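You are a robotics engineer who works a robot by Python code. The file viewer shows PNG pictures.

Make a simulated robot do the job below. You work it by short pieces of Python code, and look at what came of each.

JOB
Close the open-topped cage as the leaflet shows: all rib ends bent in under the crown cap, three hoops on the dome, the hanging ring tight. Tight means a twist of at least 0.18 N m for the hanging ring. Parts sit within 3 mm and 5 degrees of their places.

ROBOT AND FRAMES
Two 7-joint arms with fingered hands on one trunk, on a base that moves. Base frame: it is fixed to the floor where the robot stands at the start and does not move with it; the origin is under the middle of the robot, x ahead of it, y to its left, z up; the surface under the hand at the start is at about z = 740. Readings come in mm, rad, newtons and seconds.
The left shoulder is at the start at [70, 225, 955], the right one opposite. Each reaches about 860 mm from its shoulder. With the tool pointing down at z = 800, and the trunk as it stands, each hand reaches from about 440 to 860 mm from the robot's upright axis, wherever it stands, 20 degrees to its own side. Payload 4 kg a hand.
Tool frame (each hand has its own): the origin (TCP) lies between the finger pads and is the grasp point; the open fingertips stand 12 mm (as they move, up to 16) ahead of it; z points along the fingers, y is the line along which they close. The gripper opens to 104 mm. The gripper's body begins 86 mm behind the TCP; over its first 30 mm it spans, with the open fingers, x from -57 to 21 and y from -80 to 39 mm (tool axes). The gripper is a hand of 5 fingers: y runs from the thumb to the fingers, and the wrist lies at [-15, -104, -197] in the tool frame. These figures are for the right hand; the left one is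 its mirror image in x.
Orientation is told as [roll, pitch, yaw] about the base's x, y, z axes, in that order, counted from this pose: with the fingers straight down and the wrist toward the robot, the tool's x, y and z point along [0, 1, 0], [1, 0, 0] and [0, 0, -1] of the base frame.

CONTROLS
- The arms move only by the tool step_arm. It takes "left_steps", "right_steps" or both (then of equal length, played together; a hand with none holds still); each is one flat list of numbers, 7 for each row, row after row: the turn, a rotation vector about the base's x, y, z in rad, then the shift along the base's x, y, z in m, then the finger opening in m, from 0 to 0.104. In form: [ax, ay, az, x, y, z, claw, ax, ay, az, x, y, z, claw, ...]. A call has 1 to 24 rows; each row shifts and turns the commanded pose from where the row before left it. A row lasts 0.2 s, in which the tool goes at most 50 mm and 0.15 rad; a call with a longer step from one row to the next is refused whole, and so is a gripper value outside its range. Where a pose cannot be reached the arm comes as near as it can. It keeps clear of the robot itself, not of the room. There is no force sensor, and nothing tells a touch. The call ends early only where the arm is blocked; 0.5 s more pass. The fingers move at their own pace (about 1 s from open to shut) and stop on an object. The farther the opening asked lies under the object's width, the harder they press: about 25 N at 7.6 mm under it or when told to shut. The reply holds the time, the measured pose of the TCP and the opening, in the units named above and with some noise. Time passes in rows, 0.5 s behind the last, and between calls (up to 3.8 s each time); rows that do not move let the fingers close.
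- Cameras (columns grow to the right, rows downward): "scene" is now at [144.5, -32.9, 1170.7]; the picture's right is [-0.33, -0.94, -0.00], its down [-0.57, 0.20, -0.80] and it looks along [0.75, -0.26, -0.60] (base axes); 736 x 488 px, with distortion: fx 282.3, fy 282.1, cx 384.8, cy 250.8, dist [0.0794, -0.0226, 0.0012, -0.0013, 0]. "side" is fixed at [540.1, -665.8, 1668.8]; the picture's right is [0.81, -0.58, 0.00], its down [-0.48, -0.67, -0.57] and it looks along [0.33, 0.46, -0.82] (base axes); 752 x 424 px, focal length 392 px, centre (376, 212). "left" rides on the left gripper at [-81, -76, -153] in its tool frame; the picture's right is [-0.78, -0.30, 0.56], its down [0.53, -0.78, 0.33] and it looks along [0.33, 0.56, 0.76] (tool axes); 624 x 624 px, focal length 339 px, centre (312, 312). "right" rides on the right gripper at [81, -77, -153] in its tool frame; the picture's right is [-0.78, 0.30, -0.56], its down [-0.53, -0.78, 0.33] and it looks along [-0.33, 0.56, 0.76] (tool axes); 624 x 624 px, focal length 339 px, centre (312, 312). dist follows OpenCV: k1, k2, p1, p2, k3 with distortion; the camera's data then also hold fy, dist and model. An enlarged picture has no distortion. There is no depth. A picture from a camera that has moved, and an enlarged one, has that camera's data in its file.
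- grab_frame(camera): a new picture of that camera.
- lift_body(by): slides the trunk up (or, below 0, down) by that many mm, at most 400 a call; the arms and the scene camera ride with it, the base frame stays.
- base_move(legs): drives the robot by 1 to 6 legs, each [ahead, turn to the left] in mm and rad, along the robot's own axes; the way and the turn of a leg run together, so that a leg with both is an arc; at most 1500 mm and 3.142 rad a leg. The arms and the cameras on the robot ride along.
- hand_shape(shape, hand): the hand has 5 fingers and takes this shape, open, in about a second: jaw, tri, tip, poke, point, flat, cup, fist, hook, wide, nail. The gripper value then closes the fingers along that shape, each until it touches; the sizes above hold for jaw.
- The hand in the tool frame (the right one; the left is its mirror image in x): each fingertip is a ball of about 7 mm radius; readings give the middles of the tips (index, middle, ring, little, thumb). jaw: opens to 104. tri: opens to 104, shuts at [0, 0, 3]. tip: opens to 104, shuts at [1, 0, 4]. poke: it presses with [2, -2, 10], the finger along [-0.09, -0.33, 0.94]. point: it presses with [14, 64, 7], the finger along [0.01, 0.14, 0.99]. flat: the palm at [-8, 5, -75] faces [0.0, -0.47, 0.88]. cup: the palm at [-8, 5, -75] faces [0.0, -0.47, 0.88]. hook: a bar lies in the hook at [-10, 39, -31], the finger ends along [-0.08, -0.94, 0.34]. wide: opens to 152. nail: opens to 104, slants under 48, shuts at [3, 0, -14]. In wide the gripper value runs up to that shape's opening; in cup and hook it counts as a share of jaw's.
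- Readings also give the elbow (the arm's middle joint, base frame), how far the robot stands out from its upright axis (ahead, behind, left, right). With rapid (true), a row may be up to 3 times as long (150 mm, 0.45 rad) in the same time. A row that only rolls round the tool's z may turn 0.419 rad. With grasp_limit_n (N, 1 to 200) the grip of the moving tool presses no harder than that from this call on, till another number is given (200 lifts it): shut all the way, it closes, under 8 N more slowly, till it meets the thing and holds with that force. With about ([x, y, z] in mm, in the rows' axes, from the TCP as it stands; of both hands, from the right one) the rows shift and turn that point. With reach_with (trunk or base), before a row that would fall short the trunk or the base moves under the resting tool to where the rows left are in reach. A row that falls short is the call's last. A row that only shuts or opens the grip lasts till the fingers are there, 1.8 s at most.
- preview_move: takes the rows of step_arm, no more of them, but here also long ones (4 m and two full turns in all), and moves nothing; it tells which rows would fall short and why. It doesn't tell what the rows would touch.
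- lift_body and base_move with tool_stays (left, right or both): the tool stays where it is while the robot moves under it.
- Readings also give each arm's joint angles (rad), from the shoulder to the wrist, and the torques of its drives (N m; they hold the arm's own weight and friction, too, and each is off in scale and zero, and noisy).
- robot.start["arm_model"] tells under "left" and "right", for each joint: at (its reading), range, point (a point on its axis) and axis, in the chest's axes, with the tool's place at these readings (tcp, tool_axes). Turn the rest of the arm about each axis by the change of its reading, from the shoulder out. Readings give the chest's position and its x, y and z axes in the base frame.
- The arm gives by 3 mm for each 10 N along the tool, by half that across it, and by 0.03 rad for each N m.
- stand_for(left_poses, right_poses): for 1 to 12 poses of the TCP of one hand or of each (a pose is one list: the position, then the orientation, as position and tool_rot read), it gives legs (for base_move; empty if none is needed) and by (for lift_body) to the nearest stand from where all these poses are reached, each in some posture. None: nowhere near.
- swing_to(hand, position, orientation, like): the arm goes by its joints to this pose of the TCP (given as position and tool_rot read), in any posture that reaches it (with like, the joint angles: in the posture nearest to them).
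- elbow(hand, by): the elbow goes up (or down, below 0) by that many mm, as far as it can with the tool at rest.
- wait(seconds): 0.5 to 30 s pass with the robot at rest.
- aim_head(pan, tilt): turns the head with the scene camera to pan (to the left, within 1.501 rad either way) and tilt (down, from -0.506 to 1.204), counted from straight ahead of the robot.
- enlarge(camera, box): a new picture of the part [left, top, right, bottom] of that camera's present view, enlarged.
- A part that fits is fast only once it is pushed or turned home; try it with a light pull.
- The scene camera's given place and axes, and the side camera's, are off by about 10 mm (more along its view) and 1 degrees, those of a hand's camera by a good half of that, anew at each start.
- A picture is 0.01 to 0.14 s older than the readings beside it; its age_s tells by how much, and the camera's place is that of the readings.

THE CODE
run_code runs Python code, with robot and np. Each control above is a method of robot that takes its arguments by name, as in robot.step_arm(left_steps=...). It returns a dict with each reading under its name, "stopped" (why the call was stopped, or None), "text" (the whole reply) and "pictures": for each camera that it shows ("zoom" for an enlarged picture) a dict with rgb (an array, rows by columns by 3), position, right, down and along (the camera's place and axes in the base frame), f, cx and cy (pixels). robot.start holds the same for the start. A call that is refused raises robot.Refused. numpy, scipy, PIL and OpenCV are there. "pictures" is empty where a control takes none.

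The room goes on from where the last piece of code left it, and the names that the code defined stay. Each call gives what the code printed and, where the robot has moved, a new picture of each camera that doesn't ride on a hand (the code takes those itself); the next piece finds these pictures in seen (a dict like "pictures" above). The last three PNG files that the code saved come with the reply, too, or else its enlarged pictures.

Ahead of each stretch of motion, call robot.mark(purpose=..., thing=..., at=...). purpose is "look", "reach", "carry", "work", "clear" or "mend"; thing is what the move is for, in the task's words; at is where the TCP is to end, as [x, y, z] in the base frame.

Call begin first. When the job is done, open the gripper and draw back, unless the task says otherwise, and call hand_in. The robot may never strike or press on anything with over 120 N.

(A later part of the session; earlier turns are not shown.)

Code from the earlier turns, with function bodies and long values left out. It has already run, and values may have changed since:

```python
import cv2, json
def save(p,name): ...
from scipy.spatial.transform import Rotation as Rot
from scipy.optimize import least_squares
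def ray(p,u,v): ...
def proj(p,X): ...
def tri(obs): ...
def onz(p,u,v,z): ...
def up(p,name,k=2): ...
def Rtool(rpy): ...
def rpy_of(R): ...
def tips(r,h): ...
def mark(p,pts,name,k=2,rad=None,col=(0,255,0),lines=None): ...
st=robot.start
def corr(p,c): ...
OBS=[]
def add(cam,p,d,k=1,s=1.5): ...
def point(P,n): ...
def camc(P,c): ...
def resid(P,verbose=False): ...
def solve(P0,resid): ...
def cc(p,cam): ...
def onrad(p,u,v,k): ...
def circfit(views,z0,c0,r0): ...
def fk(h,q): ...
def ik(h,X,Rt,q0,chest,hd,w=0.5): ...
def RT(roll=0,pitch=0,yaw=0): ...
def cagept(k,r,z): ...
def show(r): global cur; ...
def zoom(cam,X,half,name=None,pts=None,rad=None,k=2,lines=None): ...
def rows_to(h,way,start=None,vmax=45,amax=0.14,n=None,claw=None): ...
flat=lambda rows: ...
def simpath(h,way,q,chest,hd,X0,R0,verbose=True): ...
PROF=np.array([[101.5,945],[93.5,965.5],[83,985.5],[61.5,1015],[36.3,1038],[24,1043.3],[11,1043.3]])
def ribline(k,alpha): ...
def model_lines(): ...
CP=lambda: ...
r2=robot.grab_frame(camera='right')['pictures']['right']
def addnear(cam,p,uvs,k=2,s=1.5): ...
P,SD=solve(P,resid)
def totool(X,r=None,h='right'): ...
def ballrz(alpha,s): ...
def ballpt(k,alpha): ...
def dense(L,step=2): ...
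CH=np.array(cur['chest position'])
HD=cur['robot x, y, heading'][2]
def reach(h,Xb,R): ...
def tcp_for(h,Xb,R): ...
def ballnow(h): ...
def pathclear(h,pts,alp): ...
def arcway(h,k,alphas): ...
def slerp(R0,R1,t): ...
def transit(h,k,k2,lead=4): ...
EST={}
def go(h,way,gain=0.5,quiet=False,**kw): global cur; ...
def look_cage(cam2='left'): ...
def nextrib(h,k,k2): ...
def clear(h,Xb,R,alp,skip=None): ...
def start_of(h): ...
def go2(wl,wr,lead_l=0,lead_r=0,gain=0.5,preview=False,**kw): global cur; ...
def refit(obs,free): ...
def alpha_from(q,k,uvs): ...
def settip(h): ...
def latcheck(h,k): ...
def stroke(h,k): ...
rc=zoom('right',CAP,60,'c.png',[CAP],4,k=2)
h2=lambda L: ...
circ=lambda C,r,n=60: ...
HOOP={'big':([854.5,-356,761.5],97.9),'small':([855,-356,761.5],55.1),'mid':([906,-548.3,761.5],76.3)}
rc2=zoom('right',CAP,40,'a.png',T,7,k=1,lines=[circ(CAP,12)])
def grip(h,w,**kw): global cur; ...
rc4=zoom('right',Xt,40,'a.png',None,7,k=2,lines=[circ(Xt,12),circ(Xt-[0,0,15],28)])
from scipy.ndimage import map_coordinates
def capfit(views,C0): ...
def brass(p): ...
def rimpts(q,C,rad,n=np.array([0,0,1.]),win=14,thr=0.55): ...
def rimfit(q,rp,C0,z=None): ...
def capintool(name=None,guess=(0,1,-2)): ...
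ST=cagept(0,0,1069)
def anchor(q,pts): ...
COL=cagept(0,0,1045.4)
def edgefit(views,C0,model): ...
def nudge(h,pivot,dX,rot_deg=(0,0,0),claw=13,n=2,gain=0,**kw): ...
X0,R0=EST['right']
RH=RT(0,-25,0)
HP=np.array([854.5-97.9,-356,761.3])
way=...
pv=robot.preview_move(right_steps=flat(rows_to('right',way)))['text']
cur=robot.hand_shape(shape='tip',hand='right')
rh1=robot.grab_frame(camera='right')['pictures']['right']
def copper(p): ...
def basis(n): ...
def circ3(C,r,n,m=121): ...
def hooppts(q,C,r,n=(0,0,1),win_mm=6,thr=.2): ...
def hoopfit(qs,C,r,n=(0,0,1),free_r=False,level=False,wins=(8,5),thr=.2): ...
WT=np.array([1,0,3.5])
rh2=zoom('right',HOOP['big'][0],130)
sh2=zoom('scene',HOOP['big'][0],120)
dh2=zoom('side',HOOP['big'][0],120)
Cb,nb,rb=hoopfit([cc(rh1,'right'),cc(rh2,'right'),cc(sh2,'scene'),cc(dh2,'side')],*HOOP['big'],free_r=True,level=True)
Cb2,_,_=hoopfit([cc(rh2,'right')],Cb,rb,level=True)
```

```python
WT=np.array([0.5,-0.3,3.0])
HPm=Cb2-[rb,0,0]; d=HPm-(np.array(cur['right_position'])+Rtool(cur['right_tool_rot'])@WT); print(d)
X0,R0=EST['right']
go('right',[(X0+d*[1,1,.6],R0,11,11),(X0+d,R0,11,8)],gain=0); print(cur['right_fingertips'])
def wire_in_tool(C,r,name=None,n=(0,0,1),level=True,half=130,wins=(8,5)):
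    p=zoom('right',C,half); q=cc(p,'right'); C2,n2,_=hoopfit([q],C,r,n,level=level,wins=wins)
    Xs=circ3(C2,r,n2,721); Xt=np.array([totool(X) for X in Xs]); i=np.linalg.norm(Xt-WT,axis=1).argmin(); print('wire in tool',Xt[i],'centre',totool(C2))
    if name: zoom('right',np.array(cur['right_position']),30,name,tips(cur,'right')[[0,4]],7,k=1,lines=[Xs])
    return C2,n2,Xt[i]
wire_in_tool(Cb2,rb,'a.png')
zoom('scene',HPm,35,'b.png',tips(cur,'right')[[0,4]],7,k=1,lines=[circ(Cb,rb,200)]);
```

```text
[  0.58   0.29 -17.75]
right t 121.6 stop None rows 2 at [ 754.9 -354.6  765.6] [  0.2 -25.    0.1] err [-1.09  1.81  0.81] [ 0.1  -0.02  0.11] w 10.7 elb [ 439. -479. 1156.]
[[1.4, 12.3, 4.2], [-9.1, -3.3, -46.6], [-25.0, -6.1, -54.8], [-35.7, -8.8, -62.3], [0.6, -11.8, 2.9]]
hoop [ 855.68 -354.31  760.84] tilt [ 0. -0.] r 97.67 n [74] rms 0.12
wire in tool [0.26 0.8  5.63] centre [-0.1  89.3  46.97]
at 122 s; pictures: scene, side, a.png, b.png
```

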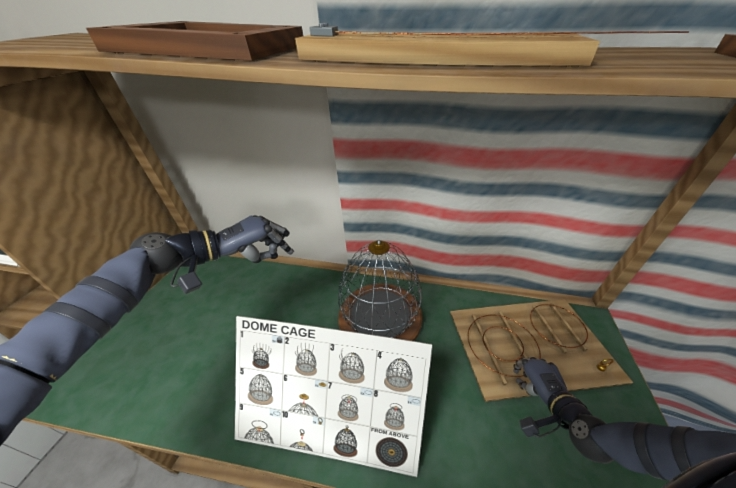

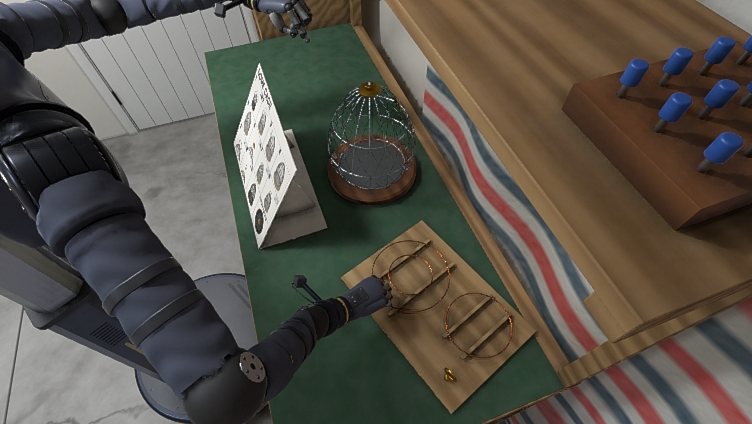

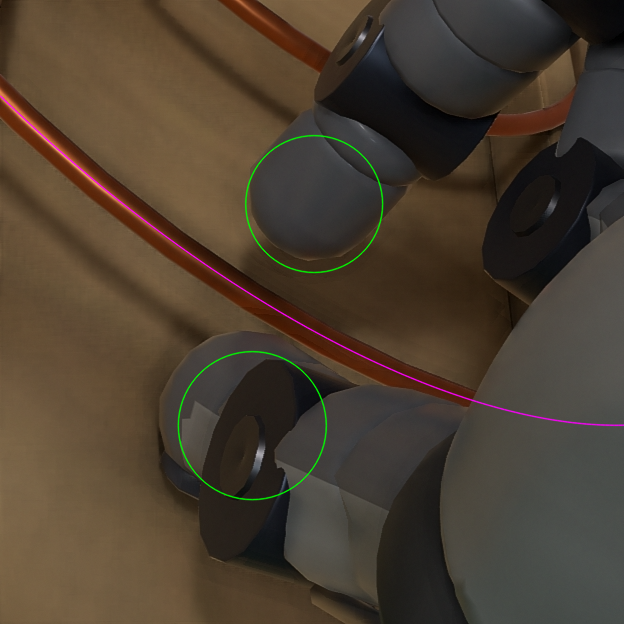

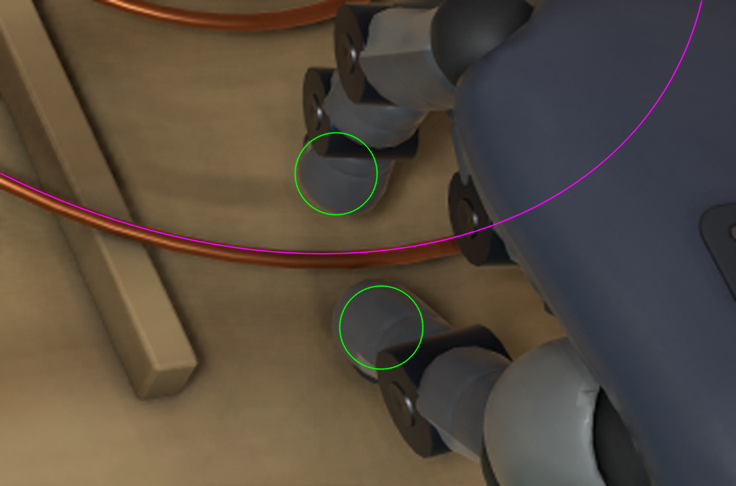

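```python
pnow=robot.grab_frame(camera='right')['pictures']['right']
PAIRS=[(R0_,X_,rot_) for R0_,X_,rot_ in [(robot.start and [o for o in OBS if o[0]=='right' and o[2]=='R0'][0][1],st['right_position'],np.degrees(st['right_tool_rot'])),
 (r2,(992.2,-203.1,1134.5),(0.11,-19.77,4.87)),(rc,(775.3,-503.3,849.4),(-.1,-.1,-14.9)),(rh1,(746.7,-356,835.6),(.2,-25,.1)),(rh2,(755.7,-356.4,782.6),(.2,-25,.1)),(rc4,(783.7,-478.6,802.2),(0,.1,-15.2)),(rc2,(784.1,-485.8,763.7),(-.1,-.1,-15)),(pnow,cur['right_position'],np.degrees(cur['right_tool_rot']))]]
def camB(p):
    U_,_,Vt=np.linalg.svd(np.array([p['right'],p['down'],p['along']]).T); return U_@Vt
Bs=[];ts=[]
for p,X,rot in PAIRS:
    B_=camB(p); Bs.append(Rot.from_matrix(RT(*rot).T@B_)); ts.append(B_.T@(np.array(X)-p['position']))
Bnom=Rot.concatenate(Bs).mean().as_matrix(); tcam=np.mean(ts,0); print(np.array(ts),tcam,-Bnom@tcam); print(np.degrees([ (b*Rot.from_matrix(Bnom).inv()).as_rotvec() for b in Bs]))
def tool_from_cam(p): B_=camB(p); return p['position']+B_@tcam, B_@Bnom.T
def wire_in_tool(C,r,name=None,n=(0,0,1),level=True,half=130,wins=(8,5)):
    p=zoom('right',C,half); q=cc(p,'right'); C2,n2,_=hoopfit([q],C,r,n,level=level,wins=wins); Xt,Rt=tool_from_cam(p)
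    Xs=circ3(C2,r,n2,721); Wt=(Xs-Xt)@Rt; i=np.linalg.norm(Wt-WT,axis=1).argmin(); print('wire in tool',Wt[i],'centre',Rt.T@(C2-Xt),'normal',Rt.T@n2)
    if name: zoom('right',np.array(cur['right_position']),30,name,Xt+np.array(cur['right_fingertips'])[[0,4]]@Rt.T,7,k=1,lines=[Xs])
    return C2,n2,Wt[i]
_,_,wt=wire_in_tool(Cb2,rb,'a.png')
```

```text
[[  0.86  33.61 185.26]
 [  1.61  33.2  185.92]
 [  0.23  32.21 184.6 ]
 [  1.94  34.71 185.28]
 [  1.42  34.02 186.47]
 [  0.26  34.01 185.67]
 [  2.59  34.93 185.76]
 [  2.7   34.35 185.39]] [  1.45  33.88 185.54] [  81.27  -77.41 -151.59]
[[ 0.01  0.17 -0.01]
 [ 0.16 -0.04 -0.01]
 [ 0.03 -0.04  0.03]
 [-0.01 -0.01  0.02]
 [-0.09 -0.   -0.05]
 [ 0.04 -0.05  0.03]
 [-0.09 -0.05 -0.02]
 [-0.03  0.03  0.02]]
hoop [ 855.74 -354.3   760.81] tilt [ 0. -0.] r 97.67 n [74] rms 0.13
wire in tool [0.81 0.77 5.04] centre [-1.25 89.23 46.42] normal [ 0.    0.42 -0.91]
at 122 s; pictures: a.png
```

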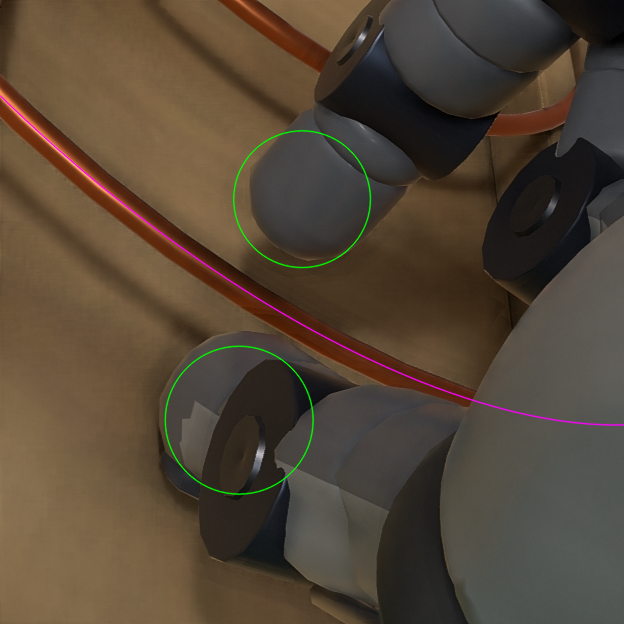

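```python
X0,R0=EST['right']
go('right',[(X0+RH@[0,0.7,2.2],R0,7,5)],gain=0)
cur=robot.step_arm(right_steps=[0,0,0,0,0,0,0]*2,grasp_limit_n=200); print(cur['time'],cur['right_grip_width'],cur['right_fingertips'])
Cg,_,wt=wire_in_tool(Cb2,rb,'a.png',level=False)
```

```text
right t 122.2 stop None rows 1 at [ 757.9 -353.7  763.4] [  0.2 -24.9   0. ] err [0.35 2.71 0.31] [ 0.1   0.1  -0.01] w 9.0 elb [ 440. -478. 1156.]
123.1 5.4 [[3.9, -6.4, -3.1], [-9.6, -2.2, -56.5], [-25.3, -5.2, -63.9], [-35.8, -5.5, -69.5], [-5.3, 4.9, -3.6]]
hoop [ 845.43 -353.34  774.14] tilt [7.41 0.07] r 97.67 n [74] rms 0.16
wire in tool [  0.6    1.84 -24.55] centre [ 0.3  84.27 27.84] normal [ 0.    0.54 -0.84]
at 123 s; pictures: scene, side, a.png
```

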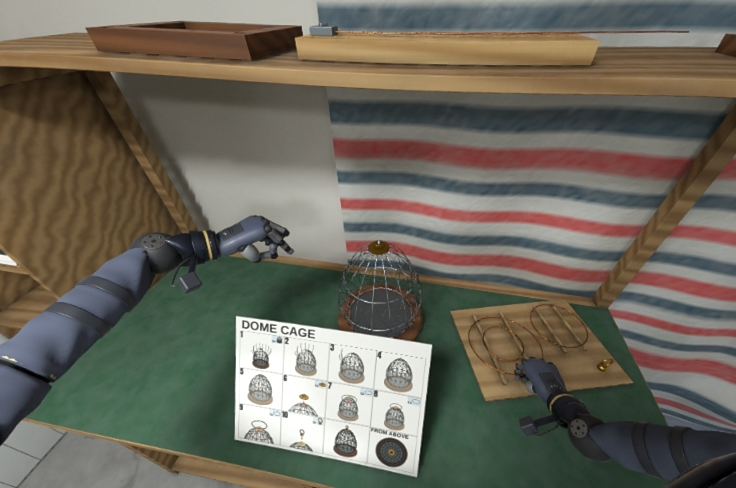

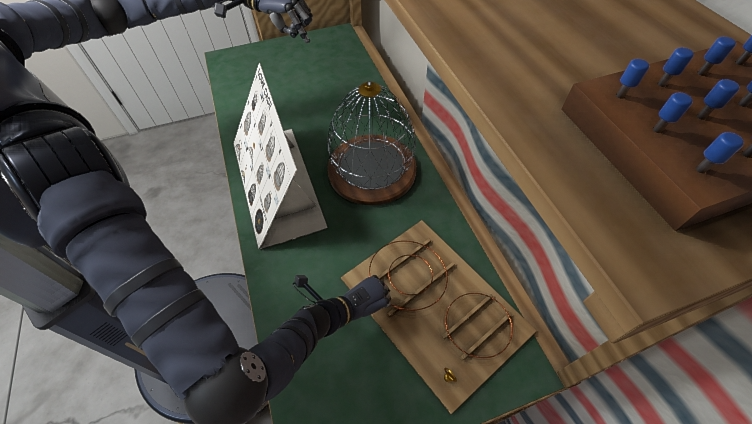

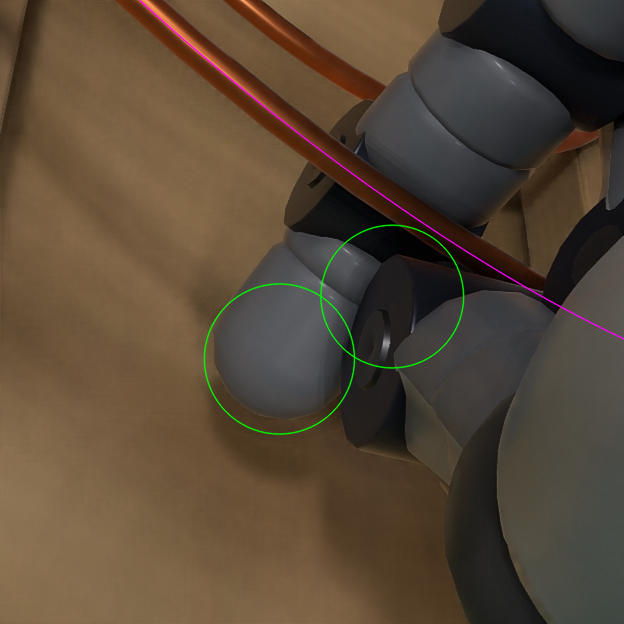

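```python
from scipy.optimize import minimize
FULL=np.vstack([[[110,885],[107,915]],PROF])
RB=np.array([[r*np.cos(t),r*np.sin(t),z] for t in np.radians(np.arange(16)*22.5) for r,z in dense(FULL,0.5)]).reshape(16,-1,3)
def gap(C,n,R):
    D=RB-C; hh=D@n; rad=np.linalg.norm(D-hh[...,None]*n,axis=2); d=np.hypot(rad-R,hh); i=d.argmin(1); k=np.arange(16)
    sg=np.sign(R-rad[k,np.abs(hh).argmin(1)]); return d[k,i]*sg-2.7
for R in (97.7,76.2,54.9):
    out=[]
    for th in (0,2,4,6,10,15,20,30):
        n=np.array([np.sin(np.radians(th)),0,np.cos(np.radians(th))])
        def zmin(x):
            lo,hi=930,1050
            for _ in range(16):
                m=(lo+hi)/2
                if gap(np.array([x,0,m]),n,R).min()>0: hi=m
                else: lo=m
            return hi
        xs=np.arange(-3,32,.25 if th<7 else .5); xs=xs[np.abs(xs-th*.8)<3+th*.4]; zs=[zmin(x) for x in xs]; i=np.argmin(zs); out.append(f'{th}: dx {xs[i]:.1f} z {zs[i]:.1f}')
    print(R,' | '.join(out))
```

```text
97.7 0: dx 0.0 z 962.2 | 2: dx 1.2 z 962.5 | 4: dx 2.8 z 962.5 | 6: dx 4.5 z 962.7 | 10: dx 7.5 z 963.7 | 15: dx 11.0 z 964.3 | 20: dx 15.0 z 965.2 | 30: dx 24.0 z 970.6
76.2 0: dx 0.0 z 999.4 | 2: dx 2.0 z 999.6 | 4: dx 3.8 z 999.8 | 6: dx 5.8 z 1000.1 | 10: dx 9.5 z 1001.2 | 15: dx 14.5 z 1001.3 | 20: dx 20.0 z 1001.6 | 30: dx 30.5 z 1003.3
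54.9 0: dx 0.0 z 1024.7 | 2: dx 2.0 z 1024.8 | 4: dx 4.2 z 1024.9 | 6: dx 6.2 z 1025.0 | 10: dx 10.5 z 1025.5 | 15: dx 14.5 z 1025.5 | 20: dx 20.0 z 1024.5 | 30: dx 31.5 z 1022.9
at 123 s; pictures: none, as the robot has not moved
```

```python
robot.mark(purpose='mend',thing='large hoop',at=list(map(float,cur['right_position'])))
grip('right',4,grasp_limit_n=4)
Cg,ng,wt=wire_in_tool(Cg,rb,'a.png',n=(.13,0,1),level=False,wins=(14,8,5))
zoom('scene',HOOP['big'][0],120,'b.png',None,k=1,lines=[circ3(Cg,rb,ng),circ([854.2,-355.7,761.6],54.9)]);
```

```text
grip 123.8 4.2 [[2.7, -1.0, 0.2], [-8.6, -4.0, -49.5], [-24.9, -7.0, -57.1], [-36.0, -7.4, -63.3], [-9.0, -0.1, -1.3]] [ 758.  -353.5  763.8]
hoop [ 272.23 -419.16  970.61] tilt [  6.93 -27.08] r 97.67 n [0] rms 0.0
wire in tool [ -64.98 -269.62 -340.62] centre [ -63.15 -352.07 -392.96] normal [-0.45  0.47 -0.76]
at 124 s; pictures: scene, side, a.png, b.png
```

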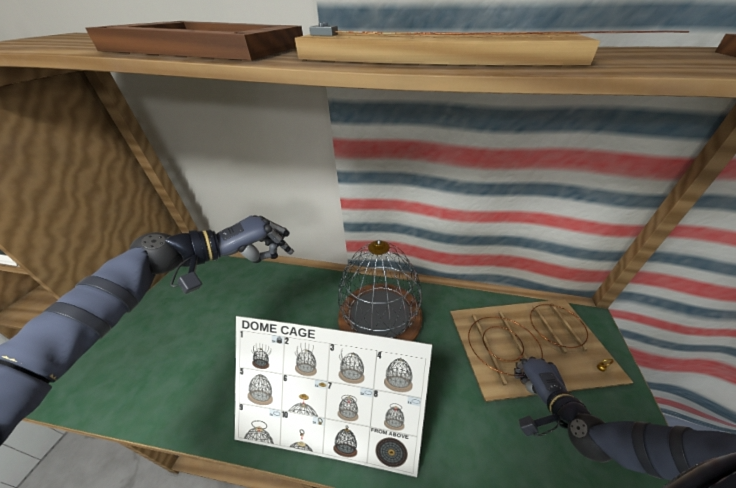

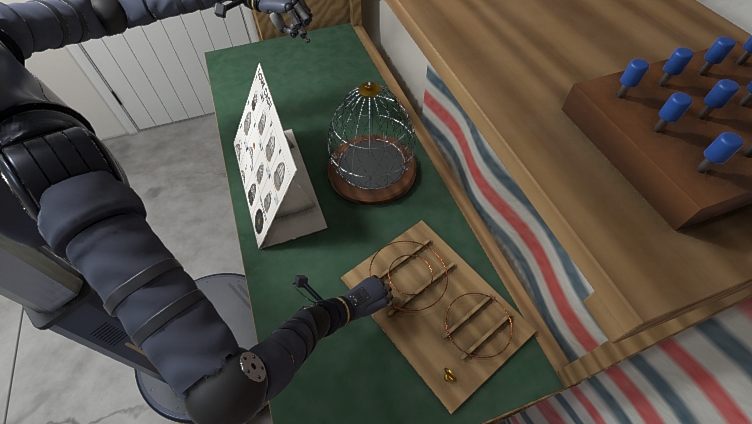

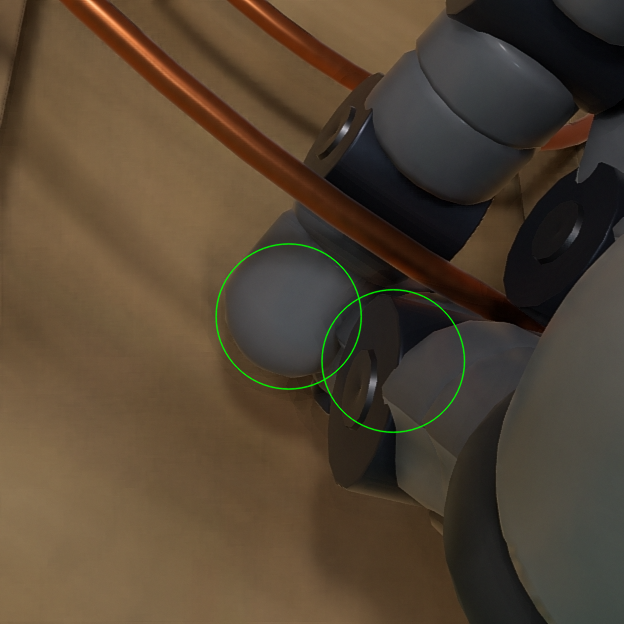

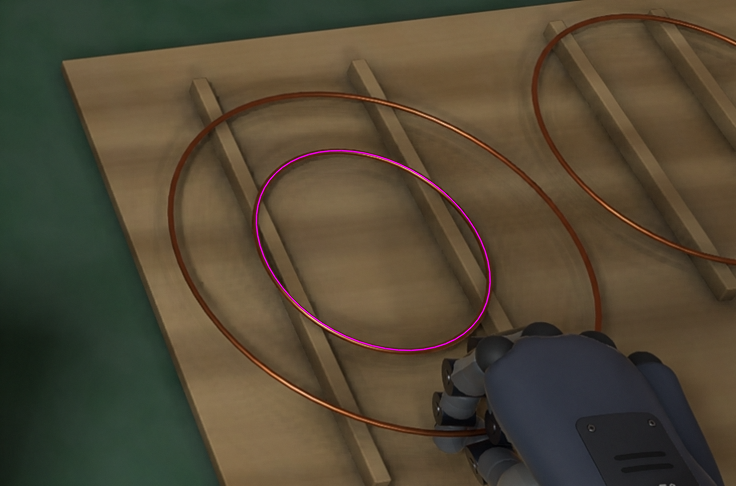

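```python
cur=robot.step_arm(right_steps=[0,0,0,0,0,0,.008]+[0,0,0,0,0,0,.012]); print(cur['time'],cur['right_grip_width'],cur['right_fingertips'])
Cg=np.array([846,-353.5,772.]); ng=np.array([.11,0,1])
def hoop3(C,r,n=(0,0,1),cams=('scene','side'),name=None,wins=(12,7,5),**kw):
    qs=[cc(zoom(c,C,r+30),c) for c in cams]; out=hoopfit(qs,C,r,n,wins=wins,**kw)
    if name: mark(qs[0],None,name,k=1,lines=[circ3(out[0],r,out[1])])
    return out
Cg,ng,_=hoop3(Cg,rb,ng,name='b.png')
zoom('right',np.array(cur['right_position']),30,'a.png',tips(cur,'right')[[0,4]],7,k=1);
```

```text
124.7 13.0 [[1.0, 12.7, 3.6], [-9.1, -4.4, -46.2], [-24.7, -7.2, -55.1], [-37.3, -7.7, -62.0], [-0.3, -10.9, 2.2]]
hoop [ 849.04 -352.67  763.47] tilt [1.51 0.05] r 97.68 n [100, 98] rms 0.39
at 125 s; pictures: scene, side, b.png, a.png
```

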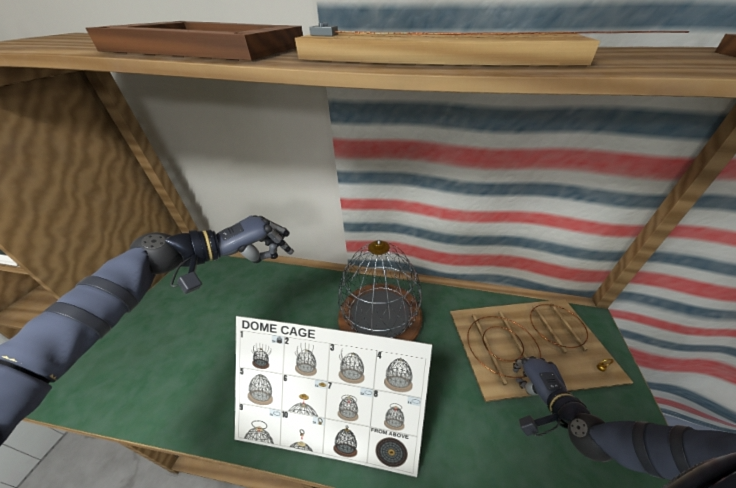

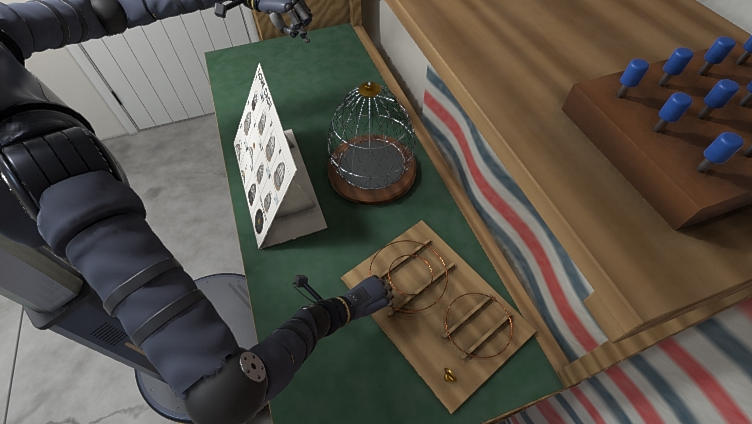

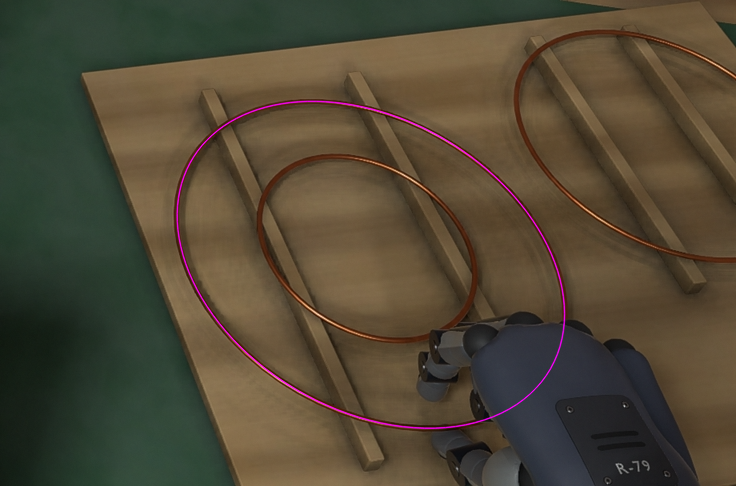

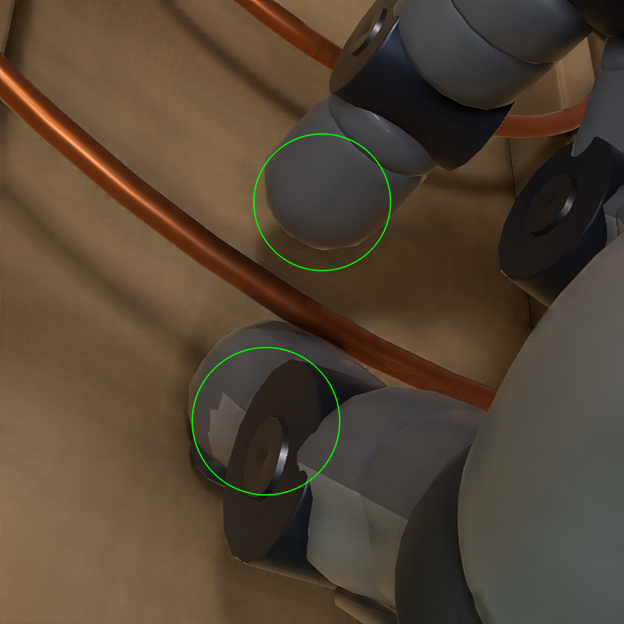

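```python
cur=robot.step_arm(right_steps=[0,0,0,0,0,0,.006]+[0,0,0,0,0,0,.001]*2,grasp_limit_n=4); print(cur['time'],cur['right_grip_width'],cur['right_fingertips'])
Cg,ng,_=hoop3(Cg,rb,ng)
def wire_pt(C,r,n):
    Xs=circ3(C,r,n,721); Wt=np.array([totool(X) for X in Xs]); i=np.linalg.norm(Wt-[0,0,-3],axis=1).argmin(); print('wire',Xs[i],'in tool',Wt[i]); return Xs[i],Wt[i]
wire_pt(Cg,rb,ng)
zoom('right',np.array(cur['right_position']),30,'a.png',tips(cur,'right')[[0,4]],7,k=1)
zoom('scene',np.array(cur['right_position']),30,'b.png',tips(cur,'right')[[0,4]],7,k=1);
```

```text
126.8 0.1 [[1.1, 4.1, 3.1], [-8.1, -3.8, -52.6], [-24.9, -7.4, -59.5], [-35.7, -7.8, -66.1], [-0.2, -4.2, 1.4]]
hoop [ 853.47 -352.03  765.17] tilt [2.68 0.08] r 97.68 n [101, 98] rms 0.38
wire [ 756.   -356.29  769.74] in tool [-0.38  1.11 -6.15]
at 127 s; pictures: scene, side, a.png, b.png
```

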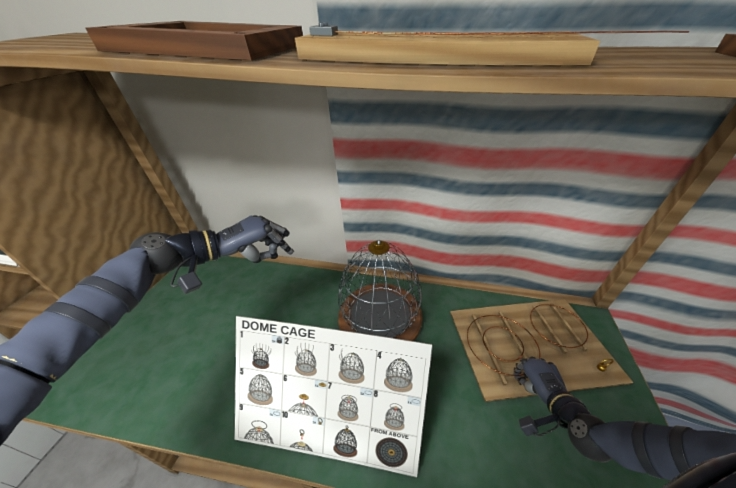

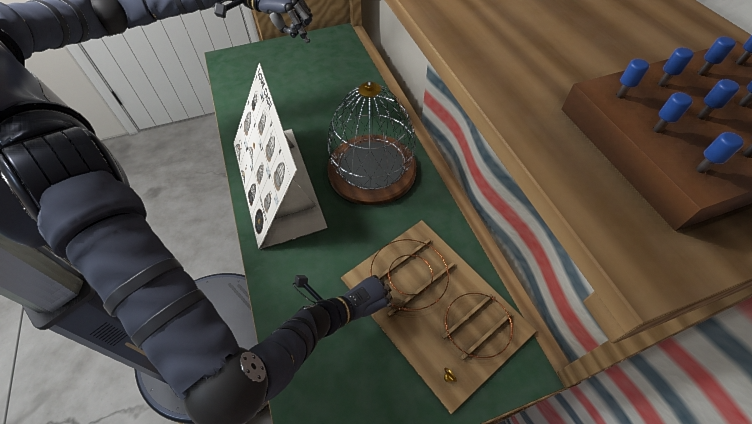

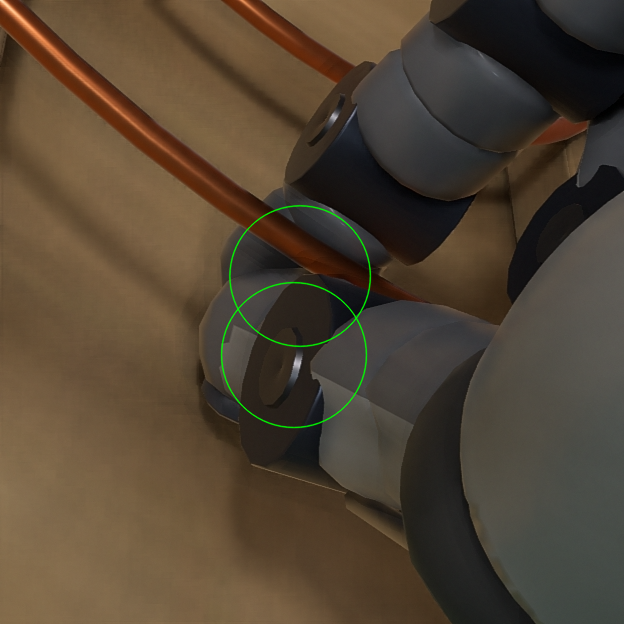

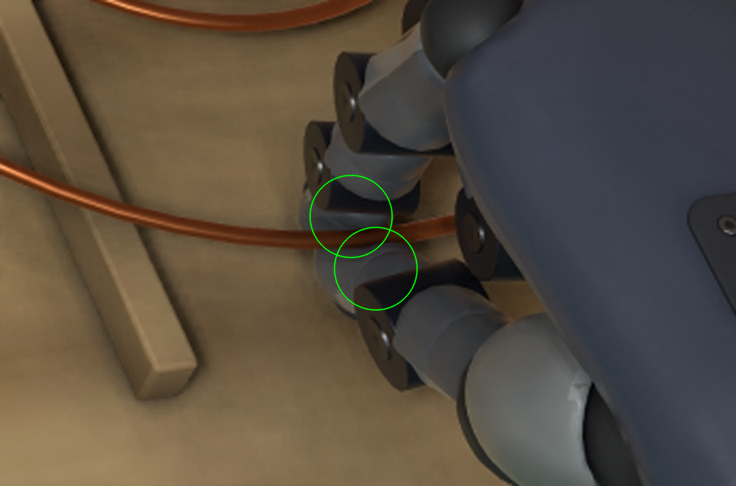

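```python
from scipy.interpolate import PchipInterpolator, CubicSpline
WV=np.array([0,0.8,-6.0])
def smooth(h,pts,claw,vmax=35,ramp=3,tip=None,n=None):
    """pts: (X of carried point, R); eased, one waypoint per row"""
    tip=WV if tip is None else tip
    X0,R0=start_of(h); Xs=np.array([X0+R0@tip]+[np.array(p[0],float) for p in pts]); Rs=[R0]+[p[1] for p in pts]
    rv=np.array([Rot.from_matrix(R@R0.T).as_rotvec() for R in Rs])
    ds=np.maximum(np.linalg.norm(np.diff(Xs,axis=0),axis=1),np.linalg.norm(np.diff(rv,axis=0),axis=1)*vmax/.125); s=np.r_[0,np.cumsum(ds)]
    fX=PchipInterpolator(s,Xs); fR=PchipInterpolator(s,rv)
    n=n or int(np.ceil(s[-1]/vmax))+ramp-1; w=np.minimum(1,np.minimum(np.arange(1,n+1),np.arange(n,0,-1))/ramp); u=np.cumsum(w)/w.sum()*s[-1]
    out=[]
    for t in u:
        R=Rot.from_rotvec(fR(t)).as_matrix()@R0; out.append((fX(t)-R@tip,R,claw,50))
    return out
piv=np.array([939.2,-354.5,761.5]); N0=start_of('right')[0]+RH@WV; Lp=np.linalg.norm(N0-piv); print(N0,Lp)
arc=lambda f:piv+Lp*np.array([-np.cos(np.radians(f)),0,np.sin(np.radians(f))])
robot.mark(purpose='carry',thing='large hoop',at=cagept(6.5,98,968).tolist())
go('right',smooth('right',[(arc(f),RH) for f in (15,30,45,60)],1,vmax=32),gain=0.3); print(cur['right_fingertips'])
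f=np.radians(60); Cg,ng,_=hoop3(arc(60)+rb*np.array([np.cos(f),0,-np.sin(f)]),rb,(np.sin(f),0,np.cos(f)),cams=('side','scene'),name='b.png'); wire_pt(Cg,rb,ng)
zoom('right',np.array(cur['right_position']),30,'a.png',None,7,k=1);
```

```text
[ 755.74 -356.41  768.86] 183.61408458457737
right t 128.8 stop None rows 8 at [ 850.1 -353.8  915.3] [ -0.3 -24.9   0.2] err [0.9  0.7  0.56] [-0.31  0.08  0.08] w 0.1 elb [ 476. -494. 1254.]
[[1.1, 4.1, 3.1], [-7.7, -3.5, -54.6], [-24.9, -5.7, -62.3], [-36.5, -6.3, -67.5], [-0.2, -4.2, 1.4]]
hoop [ 898.23 -351.16  833.39] tilt [60.57  1.12] r 97.67 n [46, 66] rms 0.16
wire [ 850.27 -353.72  918.44] in tool [ 0.06  1.48 -2.77]
at 129 s; pictures: scene, side, b.png, a.png
```

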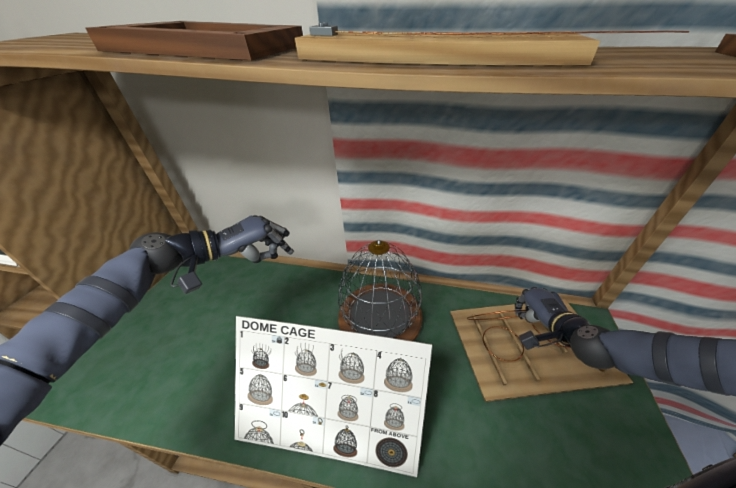

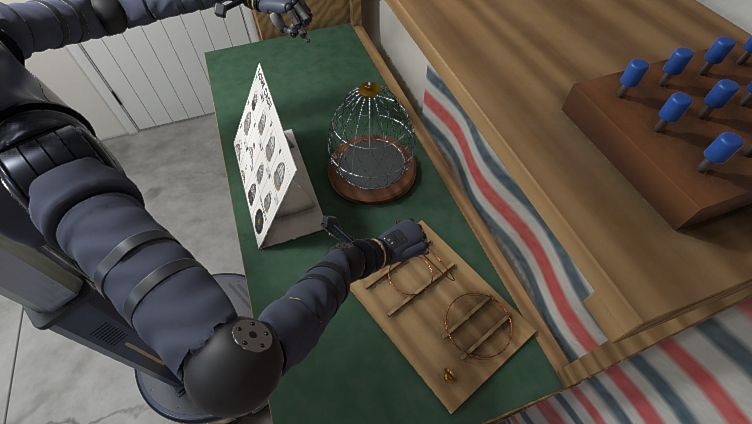

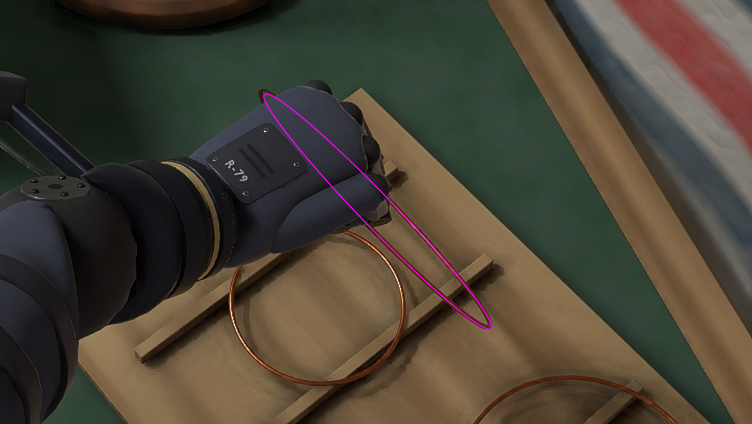

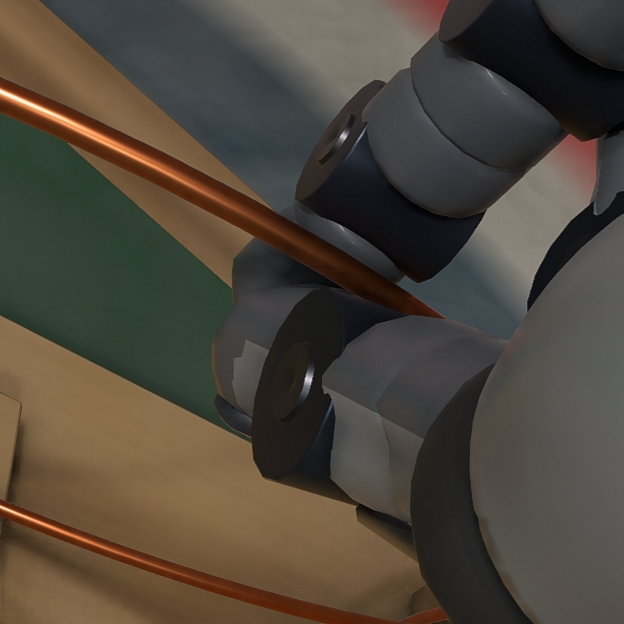

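```python
import inspect
for c in ['scene','side','right']:
    p=robot.grab_frame(camera=c)['pictures'][c]
    mark(cc(p,c),None,c+'.png',k=2 if c!='right' else 1)
print(P, WV, CH, HD, HOOP)
```

```text
{'cx': np.float64(980.7256930653092), 'cy': np.float64(-2.636485308972024), 'phi': np.float64(76.18011304024908), 'rh': np.float64(101.57585966127004), 'zh': np.float64(945.1803726247401), 'zs': np.float64(1068.880266458149), 'zp': np.float64(1041.7346237349043), 'Lr': np.float64(134.5932844387201), 'a0': np.float64(1.0646013282780165e-19), 'a1': np.float64(4.955465276808649), 'a2': np.float64(-33.00440194672284), 'a3': np.float64(29.841342912283604), 'a4': np.float64(20.65584332824038), 'a5': np.float64(9.906015029864848), 'a6': np.float64(14.477659787100876), 'a7': np.float64(28.67006007423297), 'a8': np.float64(-6.371489289150511e-21), 'a9': np.float64(24.643454278381274), 'a10': np.float64(24.71009036716946), 'a11': np.float64(17.11109464982426), 'a12': np.float64(10.835697352725681), 'a13': np.float64(4.592182708352513), 'a14': np.float64(13.903116057141254), 'a15': np.float64(14.91803341950632), 'Ax': np.float64(709.2175295204546), 'Ay': np.float64(-254.6524849936534), 'Az': np.float64(745.8035523363965), 'Bx': np.float64(987.9680452743091), 'By': np.float64(-238.53077759229637), 'Bz': np.float64(746.1311468470352), 'Cx': np.float64(1010.0126626530003), 'Cy': np.float64(-638.5895451773463), 'Cz': np.float64(745.7798780313408), 'Dx': np.float64(733.0281411619966), 'Dy': np.float64(-653.8902357379636), 'Dz': np.float64(745.994368986328), 'capx': np.float64(768.866321306826), 'capy': np.float64(-509.3943884915597), 'capz': np.float64(765.080452122946), 'lTRx': np.float64(719.0356152236243), 'lTRy': np.float64(-91.89433973018328), 'lTRz': np.float64(1004.6426985480439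), 'lTLx': np.float64(823.1226474004723), 'lTLy': np.float64(314.3922016544152), 'lTLz': np.float64(1004.8576755596599), 'lBRx': np.float64(572.1150697526385), 'lBRy': np.float64(-54.27002996480834), 'lBRz': np.float64(748.3183808580851), 'scene0': np.float64(2.679115853851967), 'scene1': np.float64(-6.618992819342164), 'scene2': np.float64(-24.332404877828626), 'scene3': np.float64(8.437793824406368), 'scene4': np.float64(-18.764890032035666), 'scene5': np.float64(-15.138954700757646), 'side0': np.float64(0.09878059491717016), 'side1': np.float64(-2.498347688873954), 'side2': np.float64(2.5797700613784977), 'side3': np.float64(-2.26585458129356), 'side4': np.float64(-13.245197473493404), 'side5': np.float64(-2.076333896926307), 'left0': np.float64(-4.139774580529584), 'left1': np.float64(-4.1959835741434), 'left2': np.float64(14.533486099979783), 'left3': np.float64(-0.005765753195066234), 'left4': np.float64(-6.325682896623051), 'left5': np.float64(-15.989902301334222), 'right0': np.float64(3.9531483713809474), 'right1': np.float64(-4.498190045058289), 'right2': np.float64(8.805404576580292), 'right3': np.float64(-4.7170228978202156), 'right4': np.float64(-6.6418710888285535), 'right5': np.float64(-0.3582028607210265)} [ 0.   0.8 -6. ] [ 287.4   28.6 1289.6] 0.197 {'big': ([854.5, -356, 761.5], 97.9), 'small': ([855, -356, 761.5], 55.1), 'mid': ([906, -548.3, 761.5], 76.3)}
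at 129 s; pictures: scene.png, side.png, right.png
```

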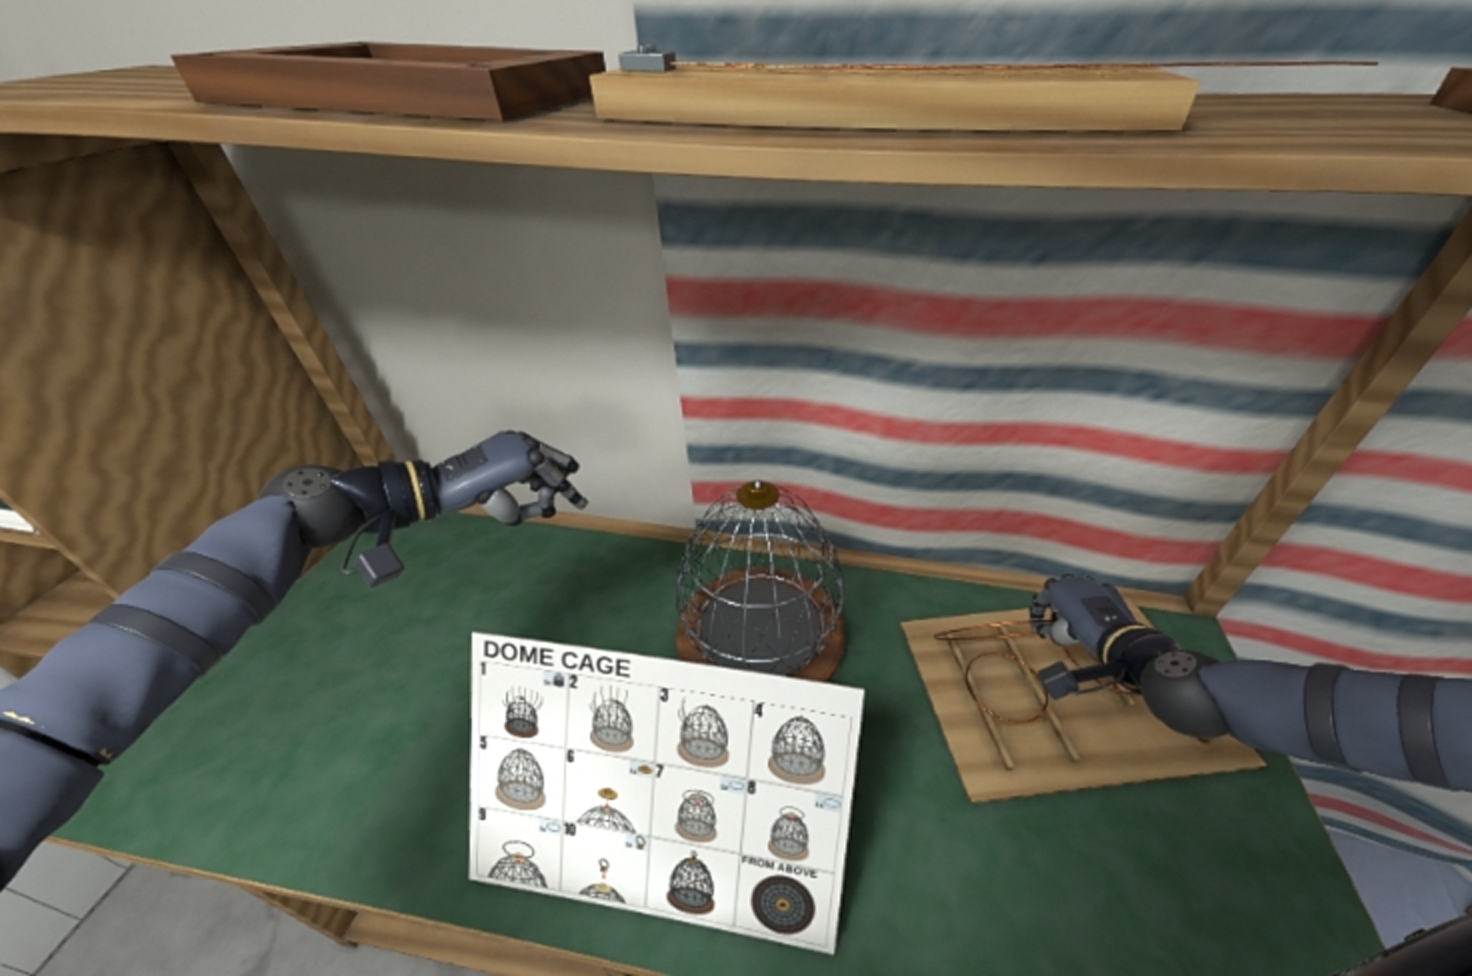

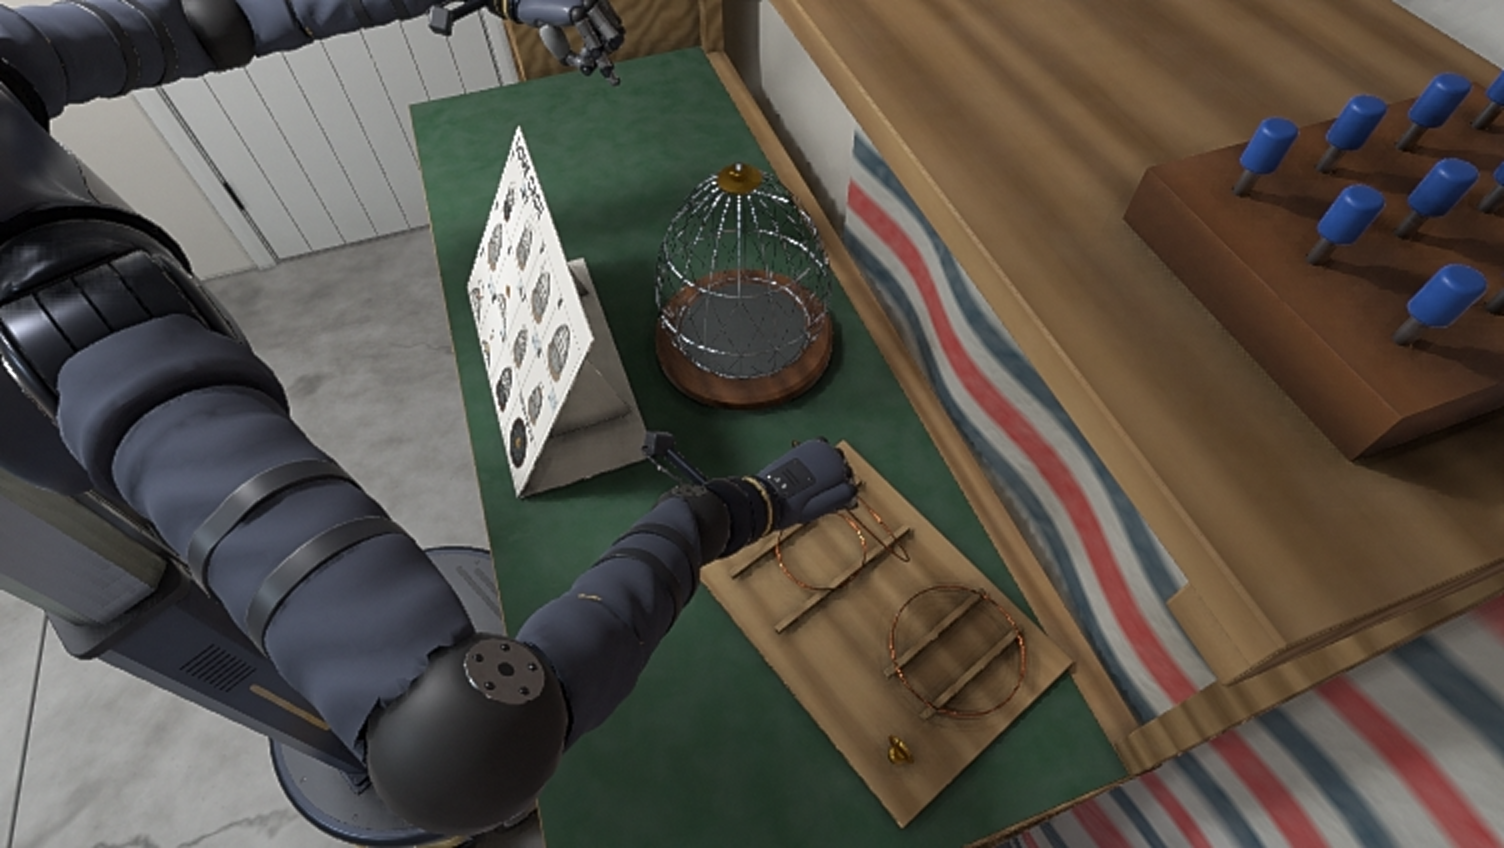

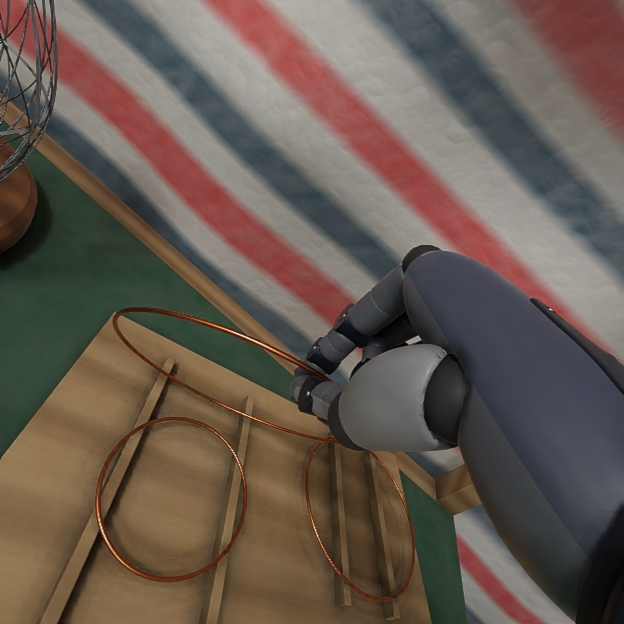

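```python
AX=np.array([P['cx'],P['cy'],0.])
az=42.4; eF=np.array([np.cos(np.radians(az)),np.sin(np.radians(az)),0]); zz=np.array([0,0,1.])
pts=[(arc(75),RT(0,-25,0)),(arc(88)+[0,0,4],RT(0,-25,0)),((950,-350,1000),RT(0,-27,0)),((995,-300,1095),RT(0,-30,0)),((1070,-190,1190),RT(0,-30,0)),((1088,-50,1205),RT(0,-30,8)),((1080,20,1205),RT(0,-30,25)),(AX+100*eF+1200*zz,RT(0,-30,az))]
way=smooth('right',pts,1,vmax=33)
print(len(way))
q=simpath('right',way[::2]+[way[-1]],np.array(cur['right_joint angles']),CH,HD,*start_of('right'))
rows=rows_to('right',way,start=start_of('right'))
print(len(rows))
pv=robot.preview_move(right_steps=flat(rows[:24])); print(pv['text'])
# clearance of hanging hoop from cage along the path
def prof_r(z): 
    zs=[745,945,965.5,985.5,1015,1038,1043.3,1050,1061,1069,1070]; rs=[110,103,95,84.5,63,38,29,28,12,3,0]
    return np.interp(z,zs,rs,right=-1e3)
def hang_clear(N,R,rad):
    t=R[:,0].copy(); t[2]=0; t/=np.linalg.norm(t); a=np.linspace(0,2*np.pi,90)
    X=N-rad*zz+rad*(np.cos(a)[:,None]*t+np.sin(a)[:,None]*zz)
    return (np.linalg.norm((X-AX)[:,:2],axis=1)-prof_r(X[:,2])).min()
print([round(hang_clear(w[0]+w[1]@WV,w[1],rb)) for w in way])
```

```text
24
[ 859. -354.  920.] 0.0 [-0.07  1.49 -0.66  1.87 -0.47 -0.56  2.05] elb [ 477. -497. 1250.] wr [ 681. -369. 1054.]
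[ 913. -354.  937.] 0.0 [ 0.18  1.39 -0.72  1.74 -0.16 -0.46  1.68] elb [ 490. -489. 1221.] wr [ 735. -369. 1072.]
[ 948. -352.  982.] 0.0 [ 0.37  1.38 -0.76  1.72  0.08 -0.46  1.44] elb [ 503. -486. 1224.] wr [ 767. -366. 1112.]
[ 972. -333. 1041.] 0.0 [ 0.52  1.37 -0.77  1.76  0.28 -0.55  1.24] elb [ 513. -483. 1229.] wr [ 785. -348. 1163.]
[ 999. -298. 1092.] 0.0 [ 0.71  1.28 -0.78  1.76  0.42 -0.69  1.05] elb [ 540. -468. 1217.] wr [ 810. -313. 1210.]
[1032. -259. 1139.] 0.0 [ 0.91  1.13 -0.8   1.69  0.51 -0.85  0.88] elb [ 585. -439. 1205.] wr [ 843. -274. 1257.]
[1064. -213. 1176.] 0.0 [ 1.07  0.95 -0.82  1.59  0.51 -0.98  0.8 ] elb [ 632. -398. 1204.] wr [ 875. -227. 1295.]
[1079. -157. 1190.] 0.0 [ 1.15  0.81 -0.86  1.52  0.45 -1.05  0.8 ] elb [ 664. -358. 1203.] wr [ 890. -174. 1309.]
[1088.  -89. 1198.] 0.0 [ 1.21  0.67 -0.89  1.45  0.43 -1.06  0.79] elb [ 688. -316. 1206.] wr [ 901. -119. 1317.]
[1089.  -24. 1199.] 0.0 [ 1.24  0.57 -0.92  1.39  0.48 -1.    0.71] elb [ 702. -285. 1208.] wr [ 908.  -79. 1318.]
[1079.   31. 1199.] 0.0 [ 1.27  0.53 -0.94  1.32  0.76 -0.84  0.42] elb [ 707. -273. 1213.] wr [ 920.  -72. 1318.]
[1061.   62. 1195.] 0.0 [ 1.27  0.52 -0.94  1.28  1.02 -0.77  0.14] elb [ 708. -269. 1213.] wr [ 926.  -71. 1314.]
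[1056.   66. 1194.] 0.0 [ 1.26  0.52 -0.94  1.28  1.08 -0.76  0.08] elb [ 708. -269. 1212.] wr [ 927.  -72. 1313.]
25
every row is in reach
right fingertips at the last pose, as now bent (base frame): [[1063.0, 67.0, 1196.0], [1042.0, 36.0, 1242.0], [1049.0, 20.0, 1247.0], [1053.0, 9.0, 1252.0], [1059.0, 61.0, 1193.0]]
[175, 167, 157, 152, 149, 143, 130, 118, 110, 105, 103, 102, 100, 91, 78, 63, 51, 43, 36, 33, 34, 33, 31, 29]
at 129 s; pictures: scene, side
```

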